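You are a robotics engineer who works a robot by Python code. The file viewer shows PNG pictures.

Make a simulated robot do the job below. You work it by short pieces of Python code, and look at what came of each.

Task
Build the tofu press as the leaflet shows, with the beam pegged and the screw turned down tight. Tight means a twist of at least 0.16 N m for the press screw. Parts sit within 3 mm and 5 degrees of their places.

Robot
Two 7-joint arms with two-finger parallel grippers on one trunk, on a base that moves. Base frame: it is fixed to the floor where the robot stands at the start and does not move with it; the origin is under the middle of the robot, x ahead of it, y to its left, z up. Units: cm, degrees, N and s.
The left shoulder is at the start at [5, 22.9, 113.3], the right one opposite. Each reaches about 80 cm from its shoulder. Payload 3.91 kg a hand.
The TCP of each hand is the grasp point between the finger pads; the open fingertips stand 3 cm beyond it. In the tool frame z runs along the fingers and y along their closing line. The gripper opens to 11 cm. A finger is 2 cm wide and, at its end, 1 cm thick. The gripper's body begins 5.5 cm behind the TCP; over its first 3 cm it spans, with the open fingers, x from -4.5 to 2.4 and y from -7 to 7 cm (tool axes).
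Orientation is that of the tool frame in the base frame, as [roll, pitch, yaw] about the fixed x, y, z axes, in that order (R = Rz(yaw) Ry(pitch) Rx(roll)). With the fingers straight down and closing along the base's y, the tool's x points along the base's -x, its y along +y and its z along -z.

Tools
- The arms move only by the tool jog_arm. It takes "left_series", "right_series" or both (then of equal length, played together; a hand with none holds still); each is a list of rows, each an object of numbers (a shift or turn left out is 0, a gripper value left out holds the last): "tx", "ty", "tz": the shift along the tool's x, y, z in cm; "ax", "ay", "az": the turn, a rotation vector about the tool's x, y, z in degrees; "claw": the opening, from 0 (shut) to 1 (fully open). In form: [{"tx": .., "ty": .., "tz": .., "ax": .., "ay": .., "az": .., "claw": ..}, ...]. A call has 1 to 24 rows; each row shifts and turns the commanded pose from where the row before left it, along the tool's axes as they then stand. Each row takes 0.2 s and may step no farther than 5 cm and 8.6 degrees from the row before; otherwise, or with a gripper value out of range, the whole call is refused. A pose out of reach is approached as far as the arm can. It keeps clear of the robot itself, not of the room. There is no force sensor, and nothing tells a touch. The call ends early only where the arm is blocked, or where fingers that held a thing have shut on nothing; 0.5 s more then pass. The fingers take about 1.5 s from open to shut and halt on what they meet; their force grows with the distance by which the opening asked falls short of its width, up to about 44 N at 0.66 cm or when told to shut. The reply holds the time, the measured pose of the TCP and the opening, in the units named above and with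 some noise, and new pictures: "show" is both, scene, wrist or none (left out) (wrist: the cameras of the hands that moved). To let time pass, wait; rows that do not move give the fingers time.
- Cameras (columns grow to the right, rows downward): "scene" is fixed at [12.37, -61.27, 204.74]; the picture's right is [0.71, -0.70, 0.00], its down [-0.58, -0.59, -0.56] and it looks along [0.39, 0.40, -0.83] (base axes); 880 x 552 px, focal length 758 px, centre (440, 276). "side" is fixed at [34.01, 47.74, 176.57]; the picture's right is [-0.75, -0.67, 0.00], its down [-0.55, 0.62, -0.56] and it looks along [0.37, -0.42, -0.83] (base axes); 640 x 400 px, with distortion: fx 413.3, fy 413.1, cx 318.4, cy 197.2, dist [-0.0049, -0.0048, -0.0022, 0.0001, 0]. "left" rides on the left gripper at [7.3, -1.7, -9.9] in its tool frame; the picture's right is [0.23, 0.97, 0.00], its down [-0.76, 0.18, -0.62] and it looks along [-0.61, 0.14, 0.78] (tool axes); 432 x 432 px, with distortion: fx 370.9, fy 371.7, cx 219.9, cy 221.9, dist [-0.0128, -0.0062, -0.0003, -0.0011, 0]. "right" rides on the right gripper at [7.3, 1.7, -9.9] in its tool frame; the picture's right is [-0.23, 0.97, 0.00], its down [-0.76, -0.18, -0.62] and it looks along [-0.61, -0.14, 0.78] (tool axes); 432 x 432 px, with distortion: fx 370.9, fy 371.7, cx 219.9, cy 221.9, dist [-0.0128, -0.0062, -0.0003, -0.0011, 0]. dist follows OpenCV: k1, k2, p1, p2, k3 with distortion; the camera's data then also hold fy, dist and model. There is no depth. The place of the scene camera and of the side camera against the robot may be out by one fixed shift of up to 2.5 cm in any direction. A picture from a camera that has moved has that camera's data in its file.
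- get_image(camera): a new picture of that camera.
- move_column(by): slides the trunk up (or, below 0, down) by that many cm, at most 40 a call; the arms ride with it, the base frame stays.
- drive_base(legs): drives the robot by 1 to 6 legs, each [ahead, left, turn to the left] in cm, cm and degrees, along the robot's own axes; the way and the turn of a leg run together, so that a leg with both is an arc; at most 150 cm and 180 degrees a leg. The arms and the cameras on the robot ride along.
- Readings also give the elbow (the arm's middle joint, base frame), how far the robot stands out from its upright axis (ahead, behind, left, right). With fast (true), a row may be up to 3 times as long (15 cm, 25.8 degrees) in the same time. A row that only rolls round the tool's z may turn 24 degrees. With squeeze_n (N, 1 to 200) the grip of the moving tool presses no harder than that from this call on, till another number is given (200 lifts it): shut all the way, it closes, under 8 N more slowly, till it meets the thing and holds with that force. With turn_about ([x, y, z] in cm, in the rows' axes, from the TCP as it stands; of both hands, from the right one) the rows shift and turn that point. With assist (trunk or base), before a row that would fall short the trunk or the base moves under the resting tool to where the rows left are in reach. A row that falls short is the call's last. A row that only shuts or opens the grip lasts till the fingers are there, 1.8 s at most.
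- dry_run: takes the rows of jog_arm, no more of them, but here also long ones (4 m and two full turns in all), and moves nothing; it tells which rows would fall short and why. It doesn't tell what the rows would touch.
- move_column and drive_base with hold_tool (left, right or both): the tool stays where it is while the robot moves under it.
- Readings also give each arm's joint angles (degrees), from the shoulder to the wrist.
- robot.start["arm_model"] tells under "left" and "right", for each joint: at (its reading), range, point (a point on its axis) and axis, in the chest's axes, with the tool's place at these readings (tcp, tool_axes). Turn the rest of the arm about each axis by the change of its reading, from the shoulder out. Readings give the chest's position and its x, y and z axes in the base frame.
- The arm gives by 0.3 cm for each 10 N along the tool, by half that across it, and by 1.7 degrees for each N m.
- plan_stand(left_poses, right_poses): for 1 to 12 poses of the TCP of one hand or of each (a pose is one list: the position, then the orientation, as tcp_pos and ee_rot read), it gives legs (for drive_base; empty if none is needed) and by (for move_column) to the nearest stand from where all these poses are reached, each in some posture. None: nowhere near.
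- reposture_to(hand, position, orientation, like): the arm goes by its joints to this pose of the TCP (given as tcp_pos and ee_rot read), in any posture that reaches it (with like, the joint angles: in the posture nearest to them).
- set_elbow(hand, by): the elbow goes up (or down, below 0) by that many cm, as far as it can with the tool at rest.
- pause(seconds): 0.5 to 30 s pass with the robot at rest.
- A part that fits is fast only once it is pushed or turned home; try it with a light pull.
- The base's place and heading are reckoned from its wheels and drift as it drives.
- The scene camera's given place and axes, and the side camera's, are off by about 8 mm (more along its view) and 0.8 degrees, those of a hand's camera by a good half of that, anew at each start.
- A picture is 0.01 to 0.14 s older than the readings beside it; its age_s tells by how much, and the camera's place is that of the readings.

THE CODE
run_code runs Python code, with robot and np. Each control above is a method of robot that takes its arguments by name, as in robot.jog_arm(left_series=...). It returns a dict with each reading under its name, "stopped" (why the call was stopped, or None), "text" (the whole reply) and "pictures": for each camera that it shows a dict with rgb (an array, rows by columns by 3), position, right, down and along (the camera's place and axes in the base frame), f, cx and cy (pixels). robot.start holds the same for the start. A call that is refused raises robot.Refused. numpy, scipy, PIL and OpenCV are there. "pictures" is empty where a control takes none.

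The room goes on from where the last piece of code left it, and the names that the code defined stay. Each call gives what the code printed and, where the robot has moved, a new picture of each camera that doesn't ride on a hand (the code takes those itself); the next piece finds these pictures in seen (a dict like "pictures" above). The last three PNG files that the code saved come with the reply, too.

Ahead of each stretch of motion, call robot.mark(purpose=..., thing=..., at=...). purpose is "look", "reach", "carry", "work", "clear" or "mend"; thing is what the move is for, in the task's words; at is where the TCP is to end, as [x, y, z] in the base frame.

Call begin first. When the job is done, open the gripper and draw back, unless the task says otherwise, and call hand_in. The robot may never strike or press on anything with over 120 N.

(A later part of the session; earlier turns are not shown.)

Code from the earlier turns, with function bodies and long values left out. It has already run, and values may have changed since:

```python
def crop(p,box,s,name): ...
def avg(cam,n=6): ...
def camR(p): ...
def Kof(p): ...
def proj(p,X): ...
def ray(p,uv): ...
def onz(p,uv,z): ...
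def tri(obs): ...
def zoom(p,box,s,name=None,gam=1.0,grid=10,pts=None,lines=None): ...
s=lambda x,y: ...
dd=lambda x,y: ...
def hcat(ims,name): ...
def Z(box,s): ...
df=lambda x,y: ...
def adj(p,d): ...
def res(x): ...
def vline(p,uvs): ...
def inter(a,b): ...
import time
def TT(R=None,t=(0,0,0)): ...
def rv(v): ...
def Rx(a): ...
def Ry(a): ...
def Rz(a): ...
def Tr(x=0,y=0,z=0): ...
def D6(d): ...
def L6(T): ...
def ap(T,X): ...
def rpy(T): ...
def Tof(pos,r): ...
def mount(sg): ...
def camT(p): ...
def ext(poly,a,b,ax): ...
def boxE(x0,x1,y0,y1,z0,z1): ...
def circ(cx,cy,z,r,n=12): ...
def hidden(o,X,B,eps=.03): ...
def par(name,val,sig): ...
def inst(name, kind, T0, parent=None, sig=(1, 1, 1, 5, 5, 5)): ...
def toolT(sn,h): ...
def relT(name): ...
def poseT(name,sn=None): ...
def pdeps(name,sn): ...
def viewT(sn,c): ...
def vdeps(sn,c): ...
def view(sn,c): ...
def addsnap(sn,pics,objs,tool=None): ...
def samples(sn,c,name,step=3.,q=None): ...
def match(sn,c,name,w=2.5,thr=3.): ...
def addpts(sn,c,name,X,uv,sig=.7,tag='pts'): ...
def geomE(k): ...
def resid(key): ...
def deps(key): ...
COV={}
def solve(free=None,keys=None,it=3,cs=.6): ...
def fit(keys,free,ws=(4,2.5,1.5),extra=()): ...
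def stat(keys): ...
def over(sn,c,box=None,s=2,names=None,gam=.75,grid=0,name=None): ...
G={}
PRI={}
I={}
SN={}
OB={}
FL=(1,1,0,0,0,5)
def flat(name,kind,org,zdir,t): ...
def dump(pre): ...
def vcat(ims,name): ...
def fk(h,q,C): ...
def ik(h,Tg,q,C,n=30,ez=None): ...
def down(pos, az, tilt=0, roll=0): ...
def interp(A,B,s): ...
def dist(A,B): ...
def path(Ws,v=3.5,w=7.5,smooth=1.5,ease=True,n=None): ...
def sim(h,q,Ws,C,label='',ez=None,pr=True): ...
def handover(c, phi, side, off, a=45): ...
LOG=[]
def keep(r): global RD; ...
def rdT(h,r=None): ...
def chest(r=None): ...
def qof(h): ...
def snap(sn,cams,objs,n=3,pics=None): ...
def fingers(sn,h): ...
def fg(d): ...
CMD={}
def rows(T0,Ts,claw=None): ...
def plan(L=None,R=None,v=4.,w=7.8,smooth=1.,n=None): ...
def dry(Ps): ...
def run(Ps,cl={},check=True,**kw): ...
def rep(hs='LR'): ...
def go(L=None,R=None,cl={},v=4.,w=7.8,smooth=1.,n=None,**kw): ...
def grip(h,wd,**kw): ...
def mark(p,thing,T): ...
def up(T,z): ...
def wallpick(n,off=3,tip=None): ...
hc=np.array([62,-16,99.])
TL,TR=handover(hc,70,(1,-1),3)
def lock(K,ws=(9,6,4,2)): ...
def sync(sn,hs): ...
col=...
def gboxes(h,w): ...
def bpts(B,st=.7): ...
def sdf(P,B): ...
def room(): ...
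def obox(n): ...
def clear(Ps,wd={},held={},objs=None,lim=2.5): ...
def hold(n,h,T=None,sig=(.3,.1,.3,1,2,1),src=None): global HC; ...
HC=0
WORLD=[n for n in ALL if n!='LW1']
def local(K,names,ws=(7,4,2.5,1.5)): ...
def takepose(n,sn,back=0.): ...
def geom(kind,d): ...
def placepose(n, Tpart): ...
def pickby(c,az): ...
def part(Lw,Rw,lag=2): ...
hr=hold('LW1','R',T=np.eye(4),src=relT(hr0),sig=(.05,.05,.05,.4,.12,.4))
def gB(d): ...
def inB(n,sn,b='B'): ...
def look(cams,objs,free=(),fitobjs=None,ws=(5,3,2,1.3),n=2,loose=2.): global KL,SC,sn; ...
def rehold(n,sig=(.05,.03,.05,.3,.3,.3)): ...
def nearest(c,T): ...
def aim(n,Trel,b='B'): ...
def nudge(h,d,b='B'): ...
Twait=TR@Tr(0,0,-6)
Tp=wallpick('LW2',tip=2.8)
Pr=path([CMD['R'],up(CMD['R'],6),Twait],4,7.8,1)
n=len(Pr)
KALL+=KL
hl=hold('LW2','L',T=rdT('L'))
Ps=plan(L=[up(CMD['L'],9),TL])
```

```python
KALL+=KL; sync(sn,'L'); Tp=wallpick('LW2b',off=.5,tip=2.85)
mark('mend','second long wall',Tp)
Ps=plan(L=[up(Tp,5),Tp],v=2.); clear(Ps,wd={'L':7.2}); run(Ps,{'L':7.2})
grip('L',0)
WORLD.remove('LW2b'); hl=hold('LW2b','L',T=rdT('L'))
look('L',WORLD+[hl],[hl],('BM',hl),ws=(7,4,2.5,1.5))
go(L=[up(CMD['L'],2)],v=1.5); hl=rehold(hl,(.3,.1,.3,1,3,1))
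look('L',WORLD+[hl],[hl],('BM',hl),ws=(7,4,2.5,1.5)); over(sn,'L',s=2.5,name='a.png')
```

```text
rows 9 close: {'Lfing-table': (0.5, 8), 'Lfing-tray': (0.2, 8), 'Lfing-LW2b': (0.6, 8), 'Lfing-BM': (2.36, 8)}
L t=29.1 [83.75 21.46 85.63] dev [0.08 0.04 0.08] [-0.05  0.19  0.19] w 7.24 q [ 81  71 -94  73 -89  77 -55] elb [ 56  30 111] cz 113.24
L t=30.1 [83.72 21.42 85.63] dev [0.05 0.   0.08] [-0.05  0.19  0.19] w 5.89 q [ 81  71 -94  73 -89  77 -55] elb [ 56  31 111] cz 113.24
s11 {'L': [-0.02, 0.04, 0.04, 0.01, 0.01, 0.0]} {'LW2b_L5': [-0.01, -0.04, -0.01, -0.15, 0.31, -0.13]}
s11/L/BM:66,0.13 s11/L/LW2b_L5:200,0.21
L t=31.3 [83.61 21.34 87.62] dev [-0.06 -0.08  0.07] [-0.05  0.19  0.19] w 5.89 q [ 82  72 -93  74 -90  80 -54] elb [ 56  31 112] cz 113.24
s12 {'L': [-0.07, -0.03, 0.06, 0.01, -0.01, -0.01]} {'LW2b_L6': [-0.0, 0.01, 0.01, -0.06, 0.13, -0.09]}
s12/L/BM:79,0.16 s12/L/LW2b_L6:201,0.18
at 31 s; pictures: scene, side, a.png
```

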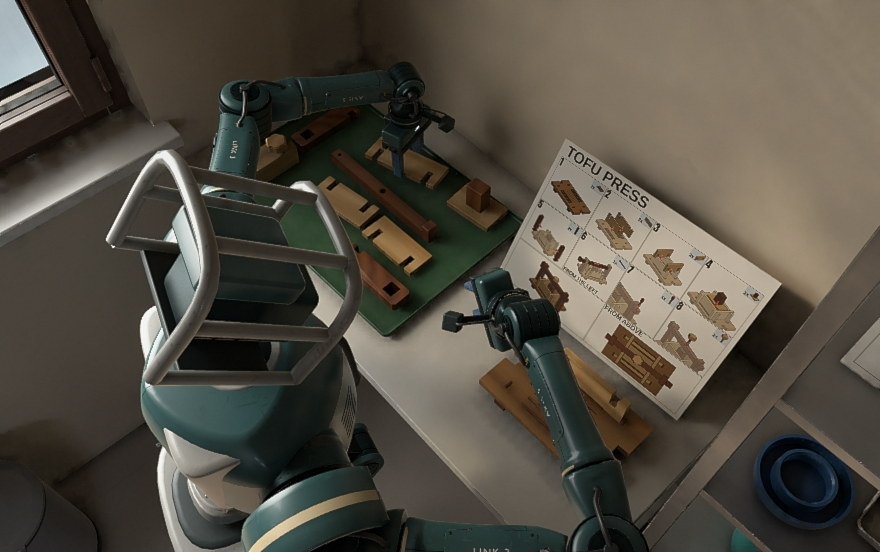

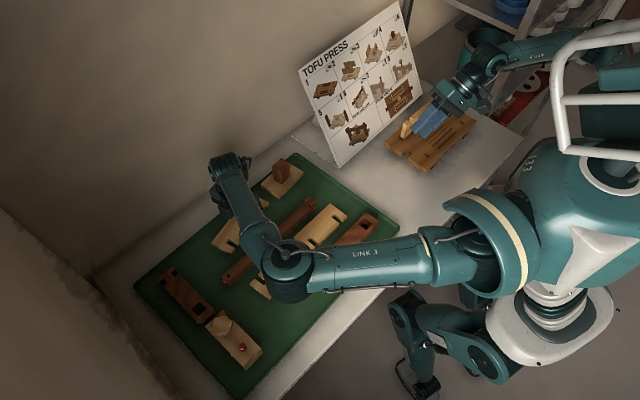

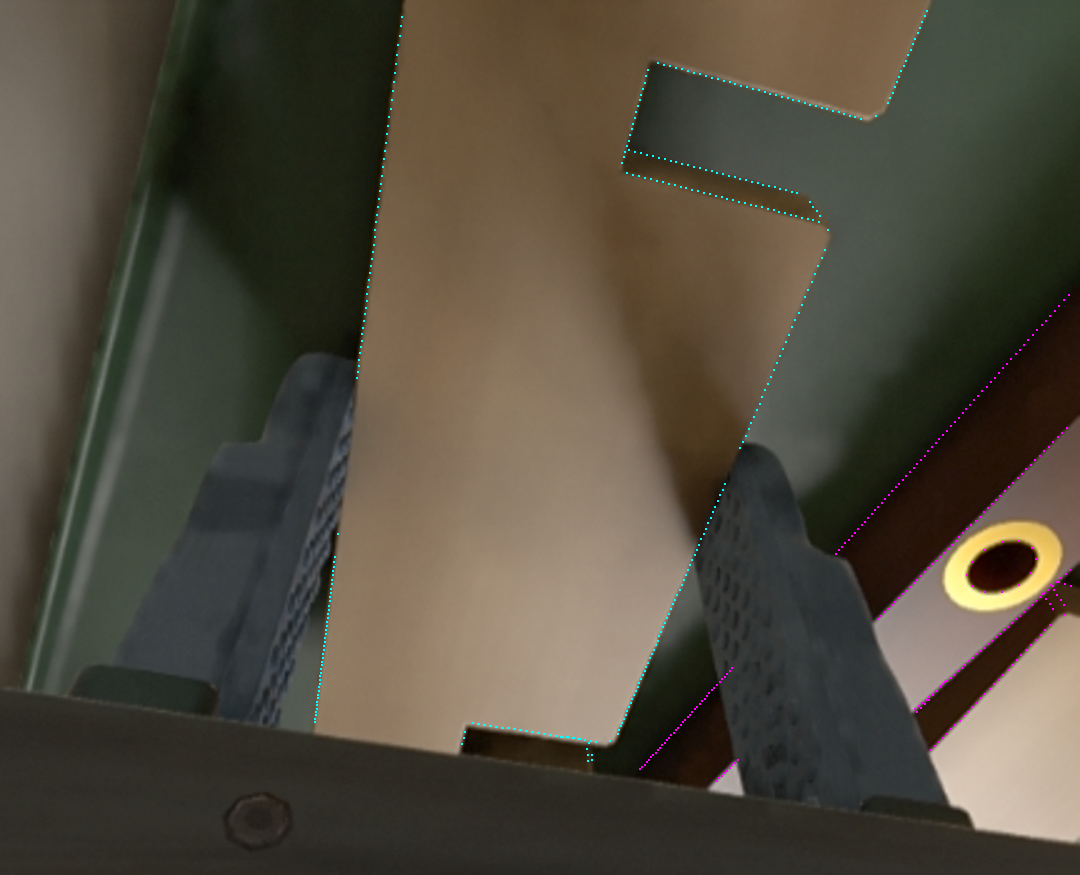

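```python
TL,TR=handover(hc,70,(1,-1),2.7)
Ps=plan(L=[up(CMD['L'],7),TL],v=3.3,w=6.5,smooth=1.3); clear(Ps,held={'L':hl},lim=3.5)
mark('carry','second long wall',TL); run(Ps); hl=rehold(hl,(.3,.1,.3,1,3,1))
look('LR',WORLD+[hl],[hl],('B','W1','SW1','BM',hl),ws=(7,4,2.5,1.5))
hcat([over(sn,h) for h in 'LR'],'a.png')
```

```text
rows 17 close: {'Lfing-table': (3.13, 0), 'Lfing-tray': (2.83, 0), 'Lheld-table': (2.82, 0), 'Lheld-tray': (2.22, 0), 'Lheld-BM': (2.52, 0), 'Lheld-F': (3.36, 6), 'Lfing-Rfing': (2.22, 16)}
L t=35.2 [ 65.9  -13.13  98.82] dev [0.02 0.11 0.14] [0.2  0.25 0.2 ] w 5.89 q [ 87  62 -88 114 -60  56  42] elb [ 59  27 113] cz 113.31
s13 {'L': [-0.0, 0.08, 0.03, -0.02, -0.03, 0.01], 'R': [0.09, 0.02, 0.06, 0.02, 0.01, -0.02]} {'LW2b_L7': [0.0, -0.01, -0.04, 0.39, -0.39, 0.05]}
s13/L/B:78,0.18 s13/L/LW2b_L7:217,0.27 s13/R/SW1:41,0.07 s13/R/BM:59,0.20 s13/R/B:49,0.42 s13/R/W1:28,0.27 s13/R/LW2b_L7:215,0.13
at 35 s; pictures: scene, side, a.png
```

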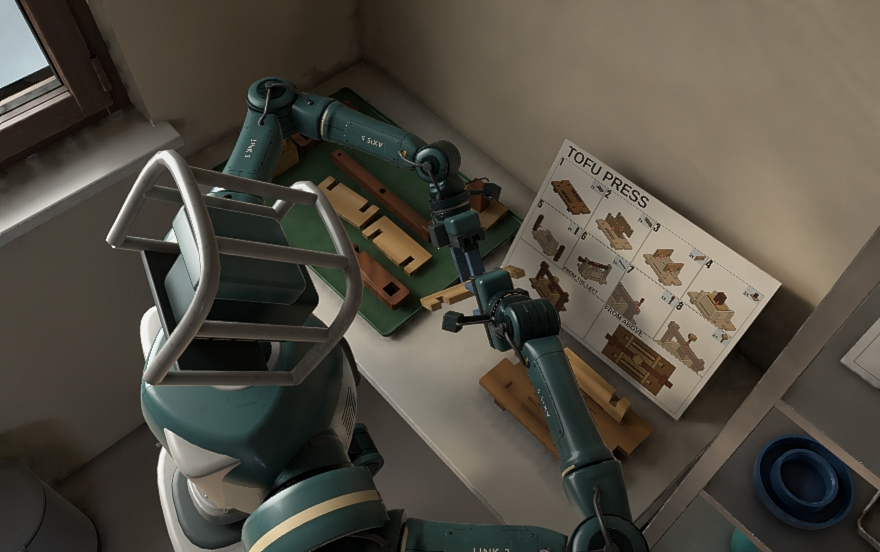

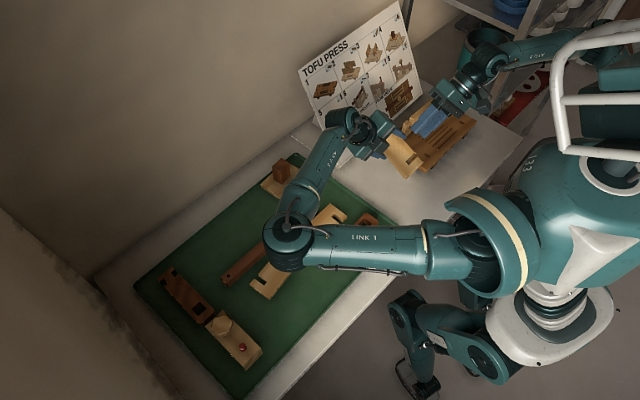

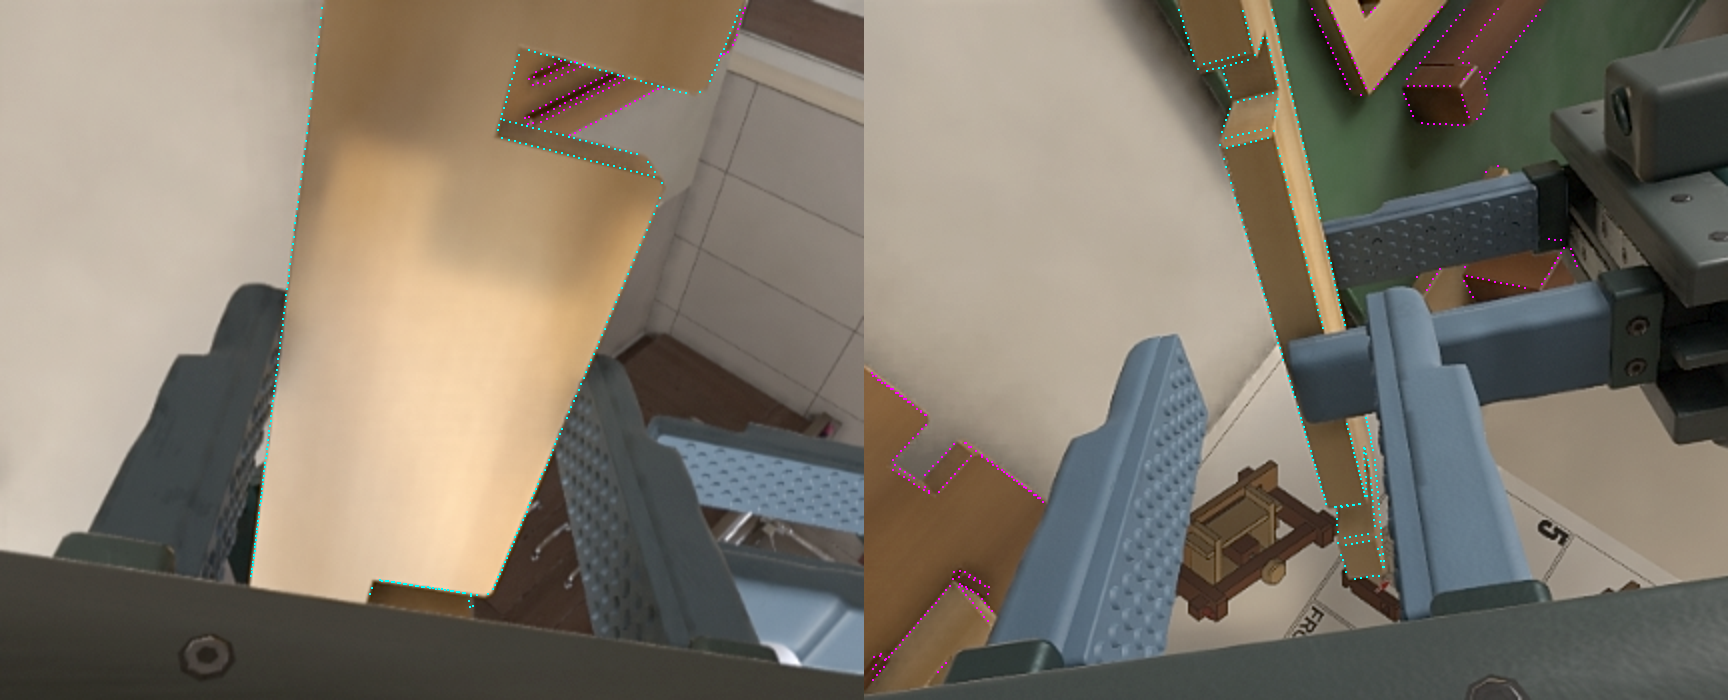

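```python
def take(thing,off=2.1):
    global hr,KALL
    KALL+=KL; sync(sn,'LR'); Tw=poseT(hl,sn); Tg=takepose(hl,sn)@Tr(off,0,0)
    Ps=plan(R=[Tg@Tr(0,0,-3.5),Tg],v=2.5); clear(Ps,held={'L':hl})
    mark('reach',thing,Tg); run(Ps); grip('R',0)
    hr=hold(hl,'R',T=rdT('R'),src=Tw,sig=(.2,.1,.2,1,.5,1))
    look('LR',WORLD+[hr],[hr],('B','W1','W2','BM',hr)); KALL+=KL
    grip('L',7.2); hr=rehold(hr,(.05,.05,.05,.4,.3,.4))
    look('LR',WORLD+[hr],[hr],('B','W1','W2','BM',hr)); KALL+=KL
    hcat([over(sn,h) for h in 'LR'],'a.png'); print(relT(hr)[:3,3],rpy(relT(hr)))
take('second long wall')
```

```text
rows 5 close: {'Rfing-Lfing': (0.62, 4), 'Rfing-Lheld': (1.17, 2), 'Rbody-Lbody': (1.86, 4)}
R t=36.6 [ 62.05 -16.25  99.22] dev [ 0.   -0.19 -0.05] [0.02 0.29 0.13] w 3.51 q [ 90  24 -92 109 -84  43 -98] elb [ 43 -55 113] cz 113.3
R t=37.3 [ 62.05 -16.24  99.24] dev [ 0.   -0.18 -0.03] [0.09 0.16 0.23] w 1.1 q [ 90  24 -92 109 -84  43 -98] elb [ 43 -55 113] cz 113.3
s14 {'L': [0.01, 0.01, -0.0, -0.04, -0.04, 0.01], 'R': [0.11, 0.08, -0.02, -0.01, -0.04, 0.02]} {'LW2b_R8': [-0.09, -0.13, 0.07, -0.05, -0.04, 0.01]}
s14/L/B:80,0.20 s14/L/LW2b_R8:201,0.29 s14/R/BM:74,0.18 s14/R/B:47,0.14 s14/R/LW2b_R8:183,0.21
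L t=37.9 [ 65.93 -13.2   98.8 ] dev [ 0.1   0.09 -0.12] [ 0.02  0.03 -0.05] w 7.16 q [ 87  62 -88 114 -60  56  42] elb [ 59  27 113] cz 113.3
s15 {'L': [-0.0, 0.01, 0.03, -0.04, -0.03, 0.01], 'R': [0.12, 0.07, -0.02, 0.01, -0.01, 0.01]} {'LW2b_R9': [0.0, -0.0, 0.01, -0.01, 0.03, 0.02]}
s15/L/B:80,0.18 s15/L/LW2b_R9:199,0.25 s15/R/BM:76,0.18 s15/R/B:46,0.11 s15/R/LW2b_R9:182,0.21
[-2.15  0.    6.16] [-179.96    0.3  -179.94]
at 38 s; pictures: scene, side, a.png
```

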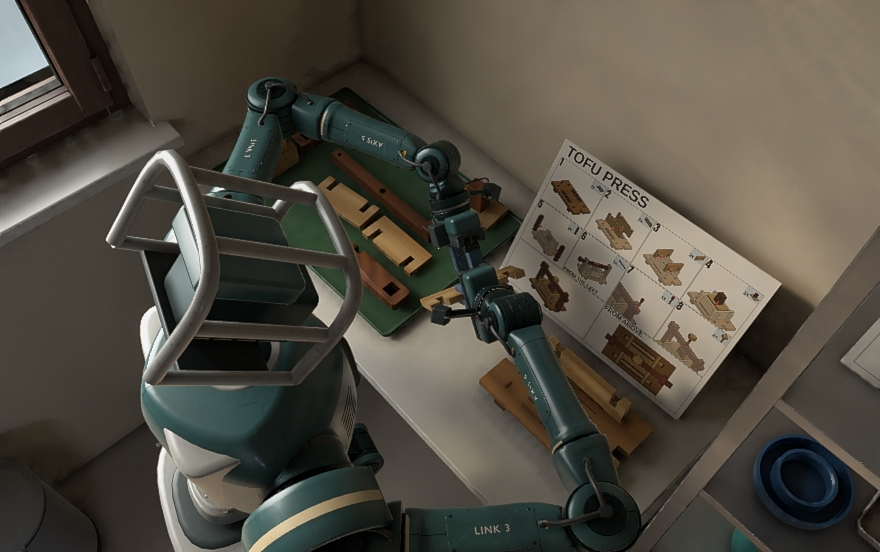

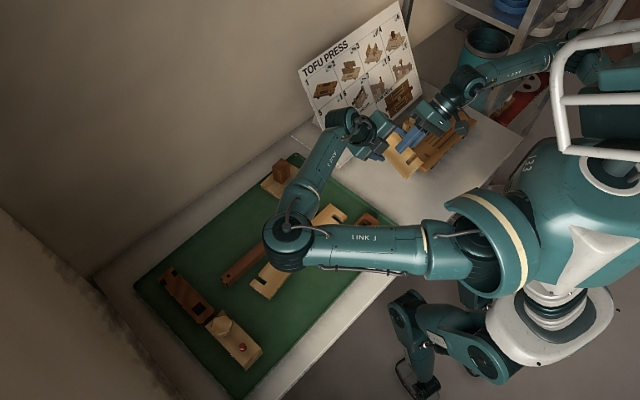

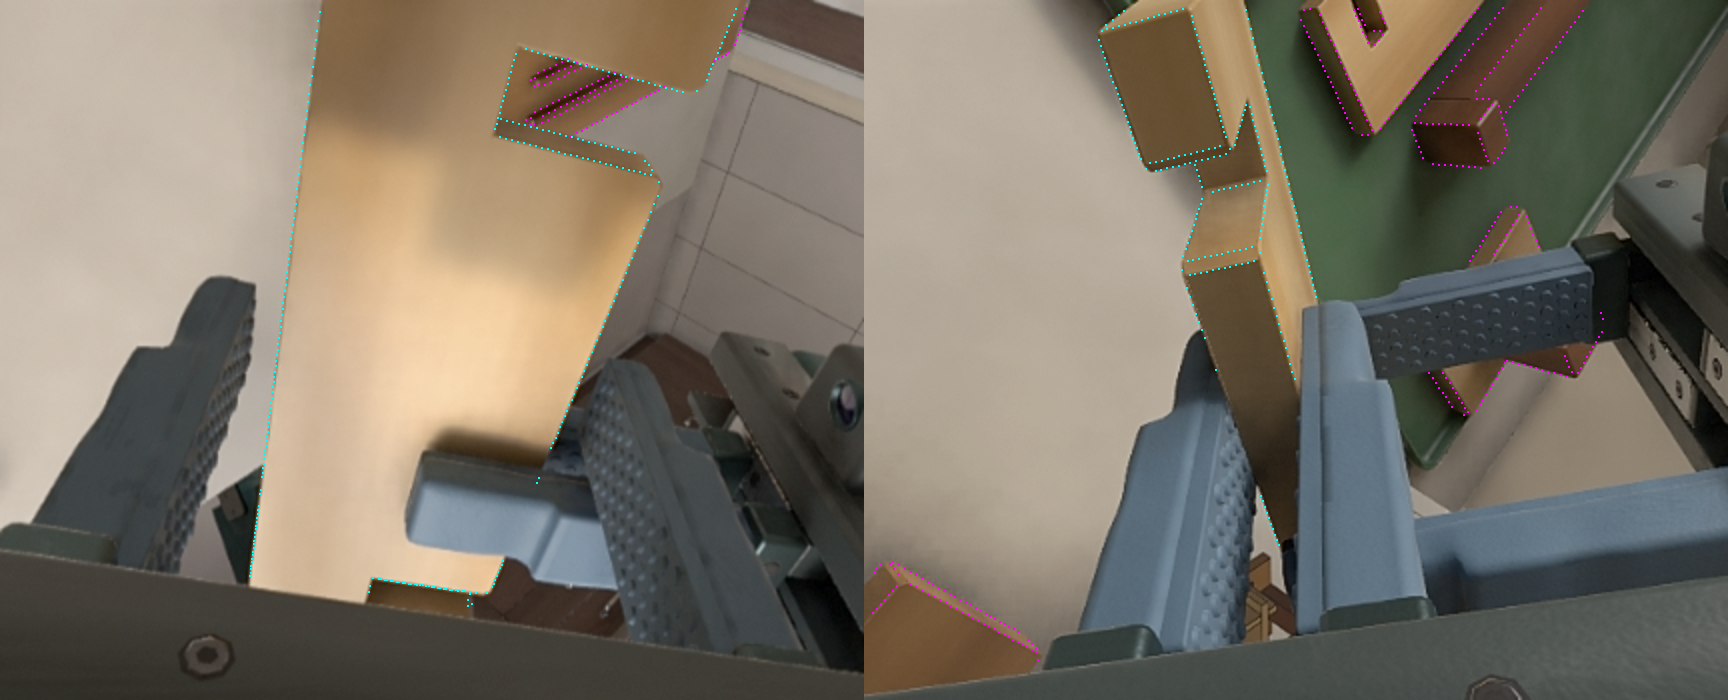

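```python
VS=[.08,.08,.08,.07,.07,.07]
for k in PRI:
    if k.startswith('v:') and not k.startswith('v:s0:'): PRI[k][1][:]=VS
t0=time.time(); solve(it=2); print(time.time()-t0); dump(('d:LW','d:B','d:FG','c:L','c:R','p:tray','p:B'))
sync(sn,'LR'); LWN=Tr(-4.6,0,0)@Rz(90)
Tpl=pickby(placepose(hr,poseT('B')@LWN),88); Lh=up(wallpick('SW2',off=.5,tip=2.85),5)
Ps=part([CMD['L']@Tr(0,0,-4),Lh],[up(Tpl,5),up(Tpl,1.1)]); clear(Ps,held={'R':hr})
mark('carry','second long wall',Tpl); run(Ps)
hr=rehold(hr,(.05,.05,.05,.3,.3,.3)); look('LR',WORLD+[hr],[hr]); inB(hr,sn); snL=sn
hcat([over(sn,h) for h in 'LR'],'a.png')
```

```text
0.6292498111724854
c:L [ 0.03 -0.27 -0.96  0.3   0.78  0.11] +- [0.02 0.03 0.04 0.05 0.05 0.04]
c:R [ 0.56 -0.31  0.04  0.31 -0.32 -0.34] +- [0.02 0.02 0.03 0.04 0.04 0.04]
d:LW [17.01  5.97  1.17  6.1   1.32  3.01  0.15] +- [0.02 0.01 0.   0.01 0.   0.01 0.  ]
d:BM [ 2.43  2.4  15.38 13.06 14.89  3.93 13.85  0.3   0.63] +- [0.01 0.01 0.1  0.03 0.03 0.02 0.3  0.3  0.01]
d:B [14.94 25.93  1.61  2.11  2.18  4.59  1.39  0.3   0.49  9.9   8.82  1.55  0.4   1.2   0.19  9.63] +- [0.02 0.04 0.02 0.02 0.02 0.01 0.01 0.01 0.01 0.03 0.02 0.03 0.02 0.   0.   0.03]
p:tray [ 0.    0.   -0.46  0.    0.    0.  ] +- [0.   0.   0.04 0.   0.   0.  ]
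p:BM [-0.59  0.52  0.    0.    0.   -0.19] +- [0.03 0.04 0.   0.   0.   0.06]
p:B [-0.65  0.45 -0.08  0.    0.    0.07] +- [0.03 0.03 0.03 0.   0.   0.05]
d:FG [ 1.    1.    2.87  0.07  0.07 -0.01] +- [0.01 0.01 0.04 0.01 0.01 0.01]
rows 16 close: {'Lfing-Rfing': (0.45, 1), 'Lfing-Rheld': (0.55, 0), 'Lbody-Rbody': (2.46, 0), 'Rfing-Lfing': (0.46, 1), 'Rbody-Lbody': (2.45, 0), 'Rheld-Lfing': (0.55, 0), 'Rheld-W1': (0.04, 7), 'Rheld-B': (0.61, 15)}
L t=41.6 [68.24 23.78 90.46] dev [-0.02  0.   -0.13] [-0.21  0.08 -0.03] w 7.16 q [ 84 100 -92 112 -92  82 -52] elb [ 42  38 114] cz 113.33
R t=41.6 [ 60.24 -34.64  92.51] dev [-0.15 -0.11 -0.06] [ 0.07 -0.06 -0.05] w 1.09 q [ 103   27 -110  103  -81   74  -35] elb [ 41 -57 119] cz 113.33
s16 {'L': [0.02, -0.07, 0.01, -0.02, -0.02, -0.03], 'R': [-0.03, -0.09, 0.04, 0.01, -0.05, -0.1]} {'LW2b_R10': [-0.01, 0.02, 0.05, -0.24, 0.03, -0.2]}
s16/L/SW2:241,0.16 s16/L/BM:206,0.26 s16/R/B:674,0.18 s16/R/W1:92,0.63 s16/R/LW2b_R10:187,0.17
LW2b_R10 in board frame [-4.69 -0.1   0.88] [  0.31   0.11 -89.78]
at 42 s; pictures: scene, side, a.png
```

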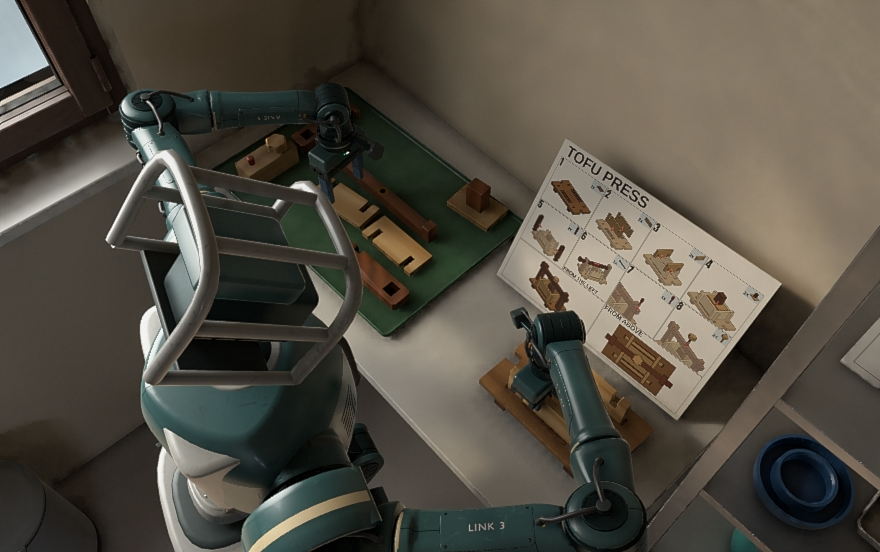

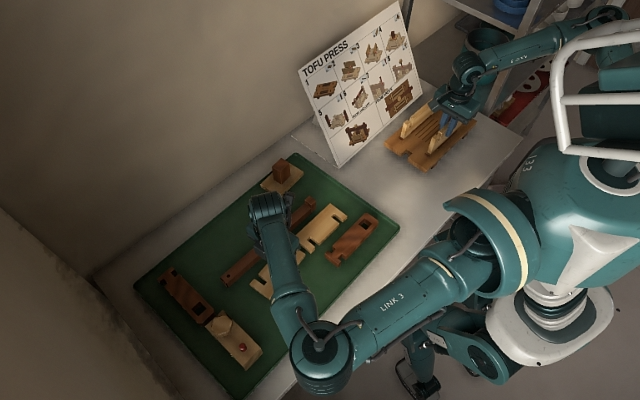

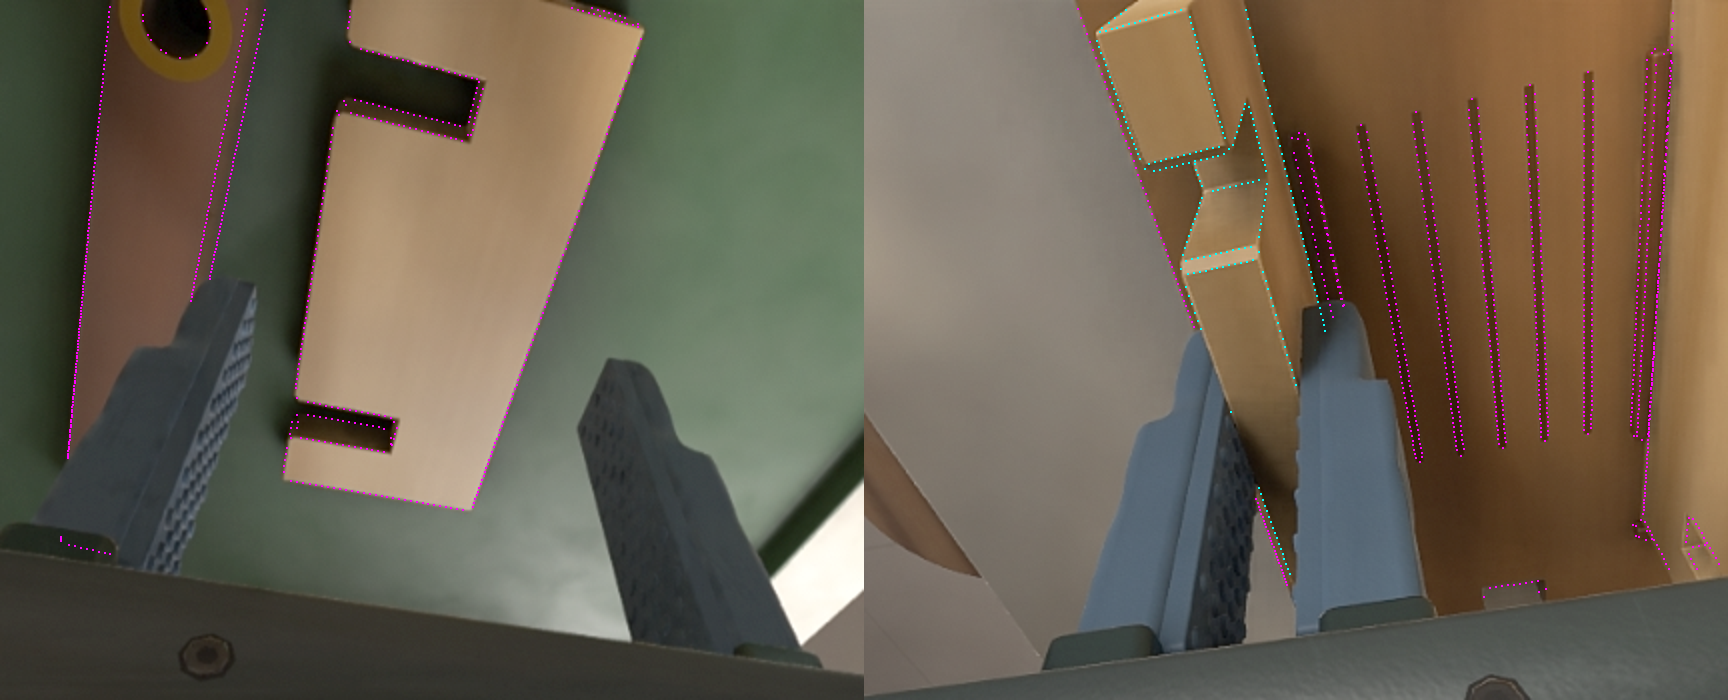

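```python
def renew(n,sig=None):
    global HC; HC+=1; m='%s~%d'%(n,HC); I[m]=dict(I[n]); G['p:'+m]=G['p:'+n].copy(); PRI['p:'+m]=PRI['p:'+n]
    for k in list(OB):
        if k[2]==n: OB[(k[0],k[1],m)+k[3:]]=OB.pop(k)
    for i,k in enumerate(KALL):
        if k[2]==n: KALL[i]=(k[0],k[1],m)
    for s_ in SN.values(): s_['objs']=[m if o==n else o for o in s_['objs']]
    for o in list(I):
        if I[o]['parent']==n and o not in WORLD: I[o]['parent']=m
    kids=[o for o in WORLD if I[o]['parent']==n]
    inst(n,I[n]['kind'],relT(n),I[n]['parent'],PRI['p:'+m][1] if sig is None else sig)
    for o in kids: I[renew(o)]['parent']=m
    return m
KALL+=[k for k in KL if k[1]=='L']
renew('W1',(.1,.1,.03,.1,.3,.5))
look('RSD',WORLD+[hr],[hr,'W1'],('B','W1',hr),n=4); inB(hr,sn); inB('W1',sn)
hcat([over(sn,'S',(500,330,660,480),6),over(sn,'D',(380,90,485,180),9)],'a.png')
```

```text
s17 {'R': [-0.02, -0.09, 0.03, 0.02, -0.04, -0.08]} {'LW2b_R10': [0.0, 0.03, -0.02, -0.15, -0.09, -0.27], 'W1': [0.01, -0.09, 0.01, 0.01, -0.2, -0.42]}
s17/R/B:670,0.18 s17/R/W1:92,0.29 s17/R/LW2b_R10:185,0.19 s17/S/B:238,0.29 s17/S/W1:64,0.20 s17/S/LW2b_R10:82,0.30 s17/D/B:75,0.25 s17/D/W1:58,0.17 s17/D/LW2b_R10:39,0.23
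LW2b_R10 in board frame [-4.67 -0.09  0.95] [  0.22   0.01 -89.74]
W1 in board frame [ 4.65 -0.06  0.05] [  0.12  -0.07 -90.28]
at 42 s; pictures: a.png
```

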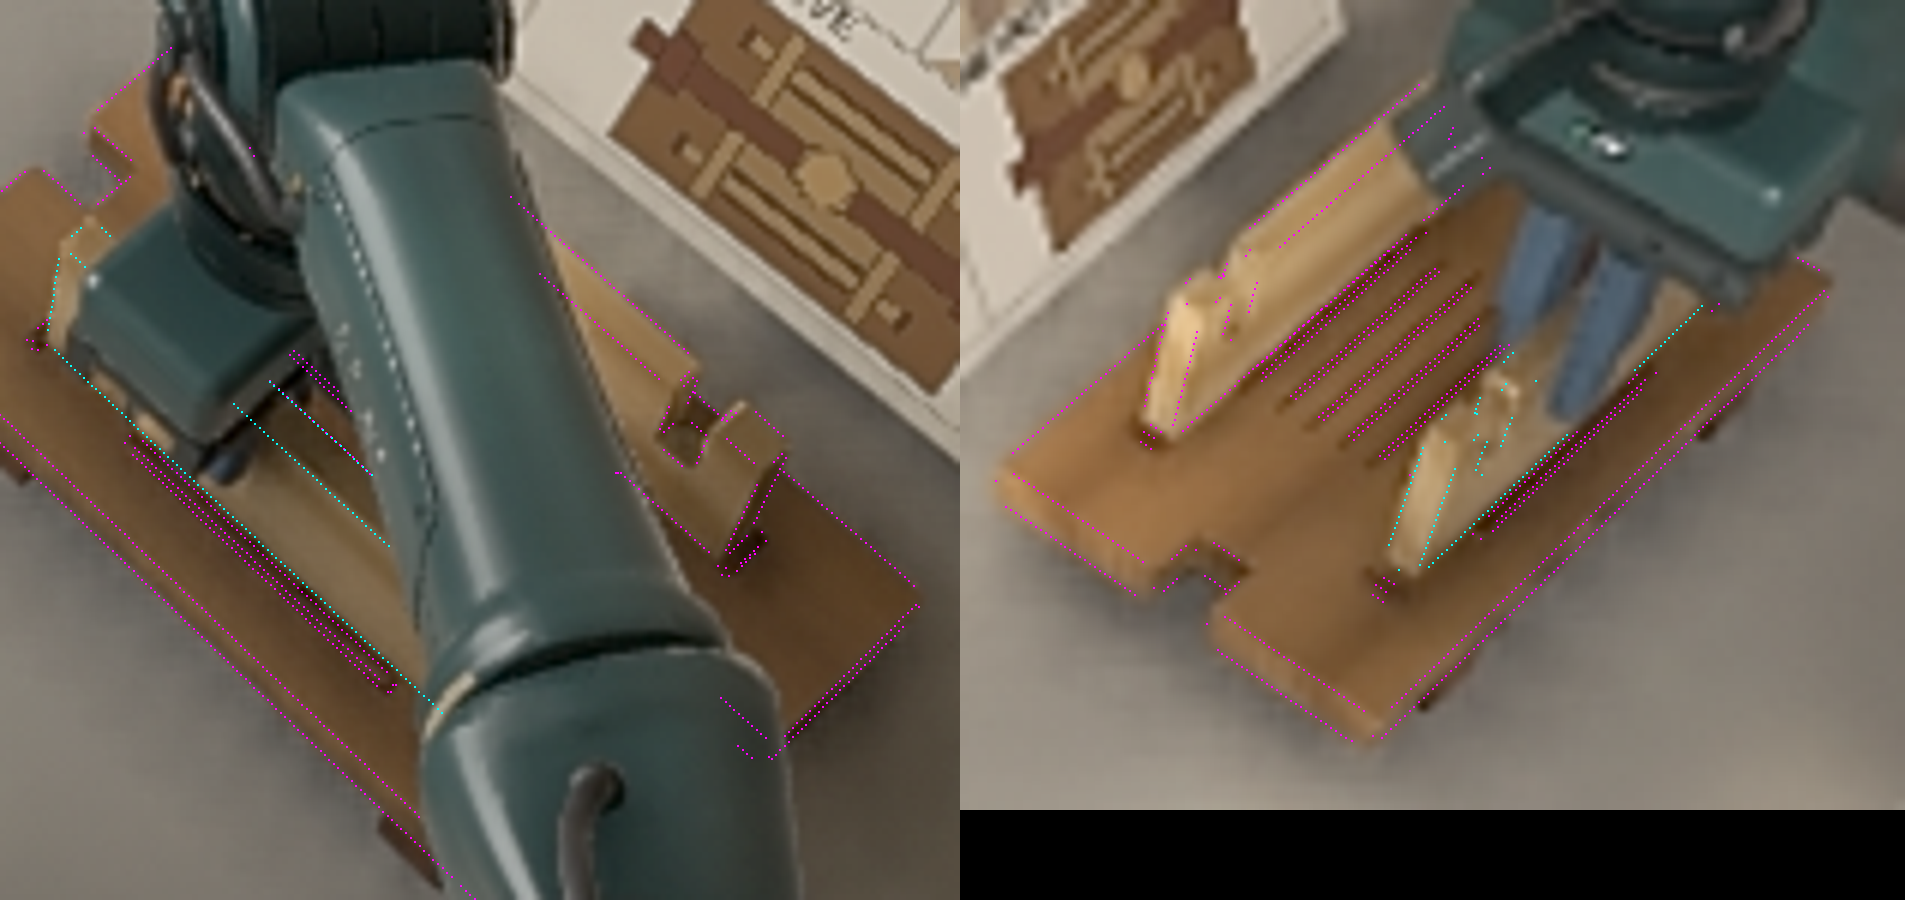

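```python
renew('B',(.2,.2,0.005,0,0,.7))
look('RSD',WORLD+[hr],[hr,'W1','B'],('B','W1',hr),n=4); inB(hr,sn); inB('W1',sn); print(COV['p:B'])
a=SN[sn]['pic']['S']['rgb'].astype(float); b=SN['s10']['pic']['S']['rgb'].astype(float)
a2=SN[sn]['pic']['D']['rgb'].astype(float); b2=SN['s10']['pic']['D']['rgb'].astype(float)
hcat([zoom(np.clip(128+3*(a-b),0,255).astype(np.uint8),(465,315,675,505),4,grid=0),zoom(np.clip(128+3*(a2-b2),0,255).astype(np.uint8),(380,90,485,180),8,grid=0)],'a.png')
```

```text
s18 {'R': [-0.02, -0.07, 0.03, 0.01, -0.04, -0.03]} {'LW2b_R10': [-0.0, 0.03, -0.0, -0.16, -0.07, -0.26], 'W1': [0.0, -0.0, 0.0, 0.01, -0.13, 0.02], 'B': [0.02, 0.0, 0.0, 0.0, 0.0, -0.07]}
s18/R/B:670,0.17 s18/R/W1:90,0.27 s18/R/LW2b_R10:185,0.18 s18/S/B:235,0.28 s18/S/W1:61,0.27 s18/S/LW2b_R10:85,0.22 s18/D/B:79,0.24 s18/D/W1:61,0.16 s18/D/LW2b_R10:39,0.24
LW2b_R10 in board frame [-4.68 -0.09  0.93] [  0.24   0.03 -89.72]
W1 in board frame [ 4.65 -0.06  0.06] [  0.25  -0.06 -90.25]
[0.01 0.02 0.   0.   0.   0.06]
at 42 s; pictures: a.png
```

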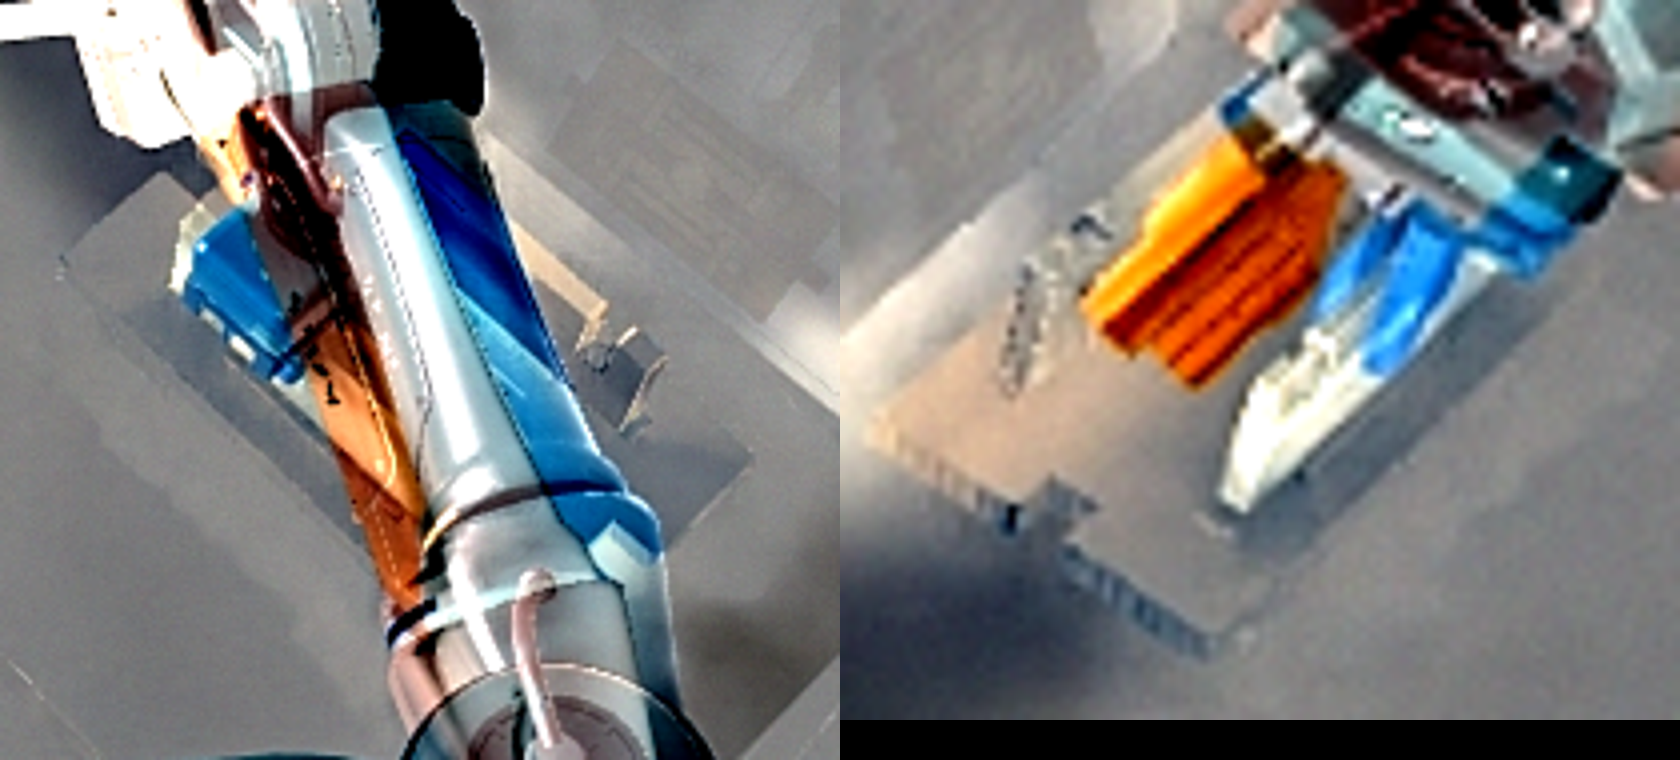

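```python
KALL+=[k for k in KL if k[1]=='R']; PRI['p:B'][1][:]=[.02,.02,.005,0,0,.05]
sync(sn,'R'); LWN=Tr(-4.58,-.03,0)@Rz(89.95)
go(R=[up(aim(hr,LWN),.6)],n=2)
look('R',WORLD+[hr],[],('B','W1',hr)); inB(hr,sn)
```

```text
R t=42.3 [ 60.33 -34.49  92.22] dev [-0.1   0.07  0.15] [ 0.   -0.12 -0.17] w 1.09 q [ 103   27 -110  103  -81   74  -35] elb [ 41 -56 119] cz 113.33
s19 {'R': [-0.08, -0.06, 0.06, -0.03, -0.02, 0.05]} {}
s19/R/B:667,0.19 s19/R/W1:90,0.27 s19/R/LW2b_R10:187,0.20
LW2b_R10 in board frame [-4.53  0.07  0.67] [  0.21   0.04 -90.19]
at 42 s; pictures: scene, side
```

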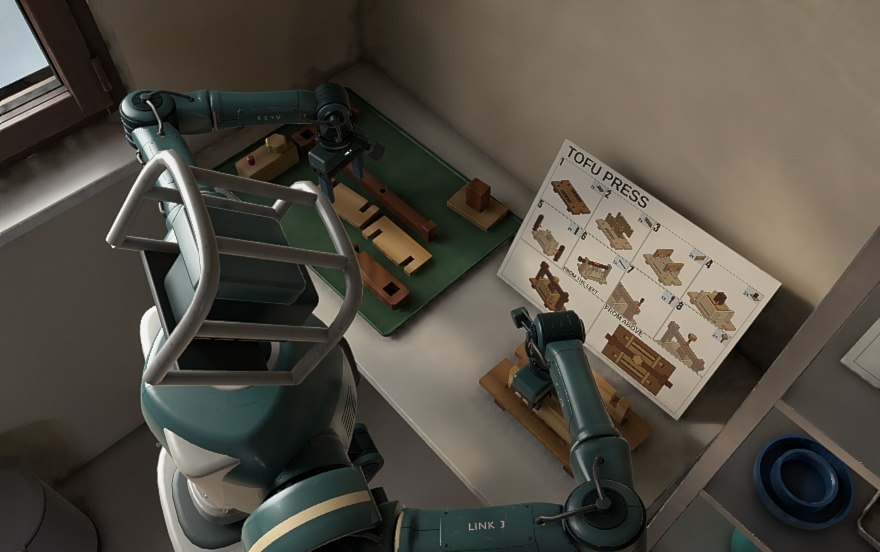

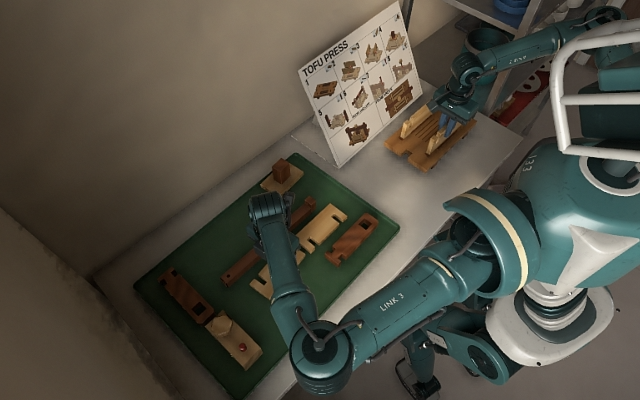

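```python
KALL+=KL
run({'R':[nudge('R',[-.05,-.1,-.1]),nudge('R',[-.05,-.1,-.3]),nudge('R',[-.05,-.1,-.55]),nudge('R',[-.05,-.1,-.7])]})
look('R',WORLD+[hr],[],('B','W1',hr)); inB(hr,sn)
```

```text
R t=43.5 [ 60.27 -34.54  91.48] dev [-0.11  0.12  0.11] [-0.   -0.22 -0.07] w 1.09 q [ 102   27 -110  103  -82   73  -35] elb [ 41 -57 119] cz 113.33
s20 {'R': [-0.05, 0.0, 0.05, -0.02, -0.01, 0.01]} {}
s20/R/B:678,0.17 s20/R/W1:81,0.33 s20/R/LW2b_R10:155,0.24
LW2b_R10 in board frame [-4.62 -0.   -0.08] [  0.24   0.03 -90.15]
at 43 s; pictures: scene, side
```

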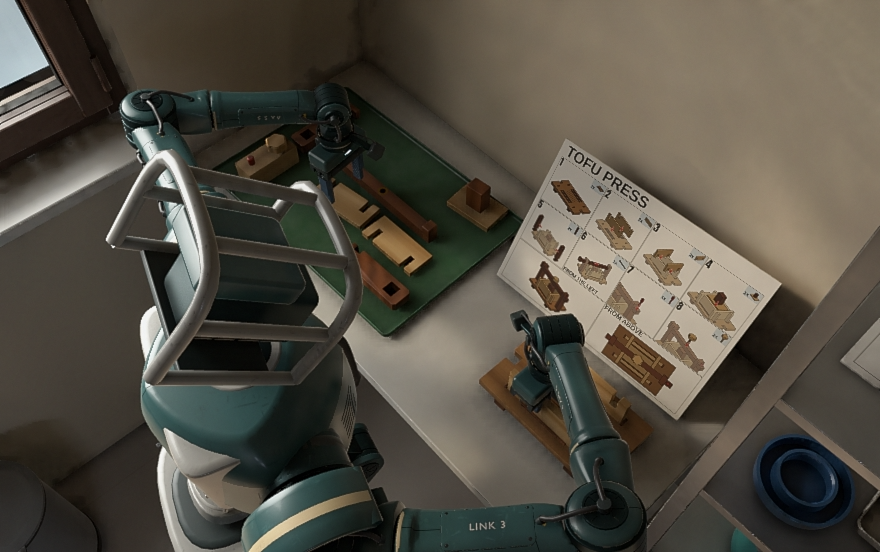

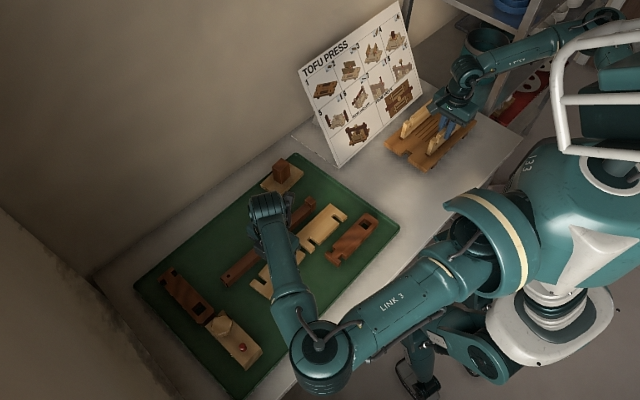

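```python
exec(col.replace("print('rows',i+1,'close:',out)","print('rows',i+1,'close:',out); return out"))
def safe(Ps,ok=(),m=1.2,**kw):
    out=clear(Ps,**kw); bad={k:v for k,v in out.items() if v[0]<(m if not any(o in k for o in ok) else .05) and v[1]>0}
    if bad: raise RuntimeError('too close %s'%bad)
    return Ps
def sync(sn,hs,g=1.):
    for h in hs: CMD[h]=interp(CMD[h],toolT(sn,h),g)
hc=np.array([62,-15,102.]); TL,TR=handover(hc,70,(1,-1),2.7); Twait=TR@Tr(0,0,-6)
mark('clear','second long wall',Twait); grip('R',3.2)
inst('W2','LW',Tr(-4.62,0,0.03)@Rz(-90.15),'B',(.1,.1,.05,.2,.3,.5)); WORLD.append('W2')
look('R',['B','W1','W2'],['W2']); inB('W2',sn); KALL+=KL
sync(snL,'L',.6); sync(sn,'R',.6); Tp=wallpick('SW2',off=.5,tip=2.85)
Pr=path([CMD['R'],up(CMD['R'],7),Twait],4,7.8,1); n=len(Pr)
Ps=safe({'R':Pr,'L':[CMD['L']]*(n-6)+path([CMD['L'],up(Tp,3),Tp],2.5,7.8,1,n=6)},('Lfing-t','Lfing-SW2','Lfing-BM','Rfing-W2'))
mark('reach','first short wall',Tp); run(Ps,{'R':3.4}); grip('L',0)
WORLD.remove('SW2'); hl=hold('SW2','L',T=rdT('L'))
look('L',WORLD+[hl],[hl],('BM',hl),ws=(7,4,2.5,1.5)); print(relT(hl)[:3,3],rpy(relT(hl)))
```

```text
R t=44.2 [ 60.27 -34.54  91.48] dev [-0.11  0.12  0.11] [-0.   -0.22 -0.07] w 3.2 q [ 102   27 -110  103  -82   73  -35] elb [ 41 -57 119] cz 113.33
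s21 {'R': [-0.05, 0.0, 0.05, -0.0, -0.0, 0.01]} {'W2': [-0.0, -0.0, -0.07, -0.07, -0.19, -0.04]}
s21/R/B:625,0.18 s21/R/W1:81,0.30 s21/R/W2:209,0.25
W2 in board frame [-4.62 -0.   -0.04] [  0.19  -0.07 -90.19]
rows 15 close: {'Rfing-W2': (1.0, 0), 'Lfing-BM': (0.29, 14), 'Lfing-SW2': (0.58, 13), 'Lfing-table': (0.5, 14), 'Lfing-tray': (0.2, 14)}
R t=47.7 [ 60.47 -19.13 106.69] dev [0.04 0.19 0.09] [-0.25  0.2   0.  ] w 3.51 q [ 96  29 -84 112 -75  52 -99] elb [ 41 -58 117] cz 113.36
L t=47.7 [68.02 23.87 85.38] dev [-0.24  0.09 -0.21] [ 0.13 -0.29  0.07] w 7.16 q [ 79  98 -97 111 -95  72 -51] elb [ 43  38 114] cz 113.36
L t=48.7 [68.02 23.87 85.38] dev [-0.24  0.09 -0.21] [ 0.13 -0.29  0.07] w 5.87 q [ 79  98 -97 111 -95  72 -51] elb [ 43  38 114] cz 113.36
s22 {'L': [0.03, -0.09, 0.05, -0.02, -0.0, 0.01]} {'SW2_L14': [-0.11, 0.21, 0.16, 1.1, 0.14, -0.06]}
s22/L/BM:239,0.16 s22/L/SW2_L14:276,0.28
[-0.49  2.99  2.39] [ -90.8    -0.24 -179.99]
at 49 s; pictures: scene, side
```

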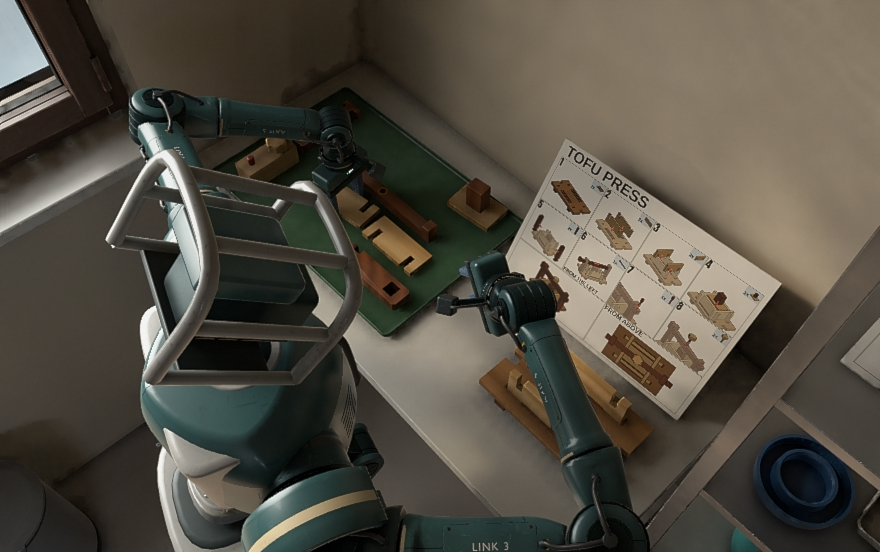

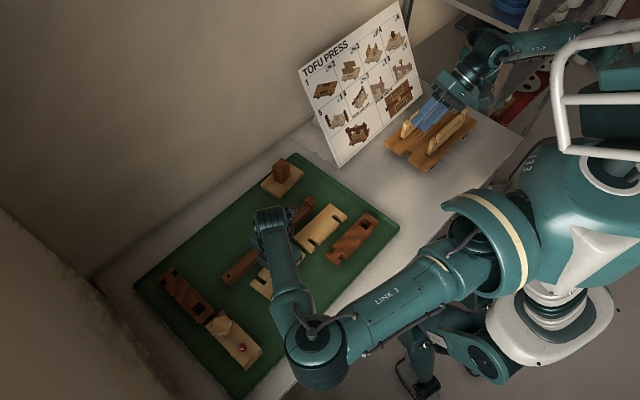

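```python
mark('carry','first short wall',TL)
go(L=[up(CMD['L'],2)],v=1.5); hl=rehold(hl,(.3,.1,.3,1,3,1))
look('L',WORLD+[hl],[hl],('BM',hl),ws=(7,4,2.5,1.5)); over(sn,'L',s=2,name='a.png')
```

```text
L t=49.8 [68.27 23.81 87.45] dev [ 0.01  0.03 -0.14] [ 0.13 -0.29  0.07] w 5.87 q [ 80  99 -94 112 -94  76 -51] elb [ 43  38 114] cz 113.36
s23 {'L': [0.11, 0.05, -0.09, -0.0, 0.0, -0.01]} {'SW2_L15': [0.01, -0.0, -0.01, 0.0, -0.02, -0.0]}
s23/L/BM:331,0.15 s23/L/SW2_L15:273,0.31
at 50 s; pictures: scene, side, a.png
```

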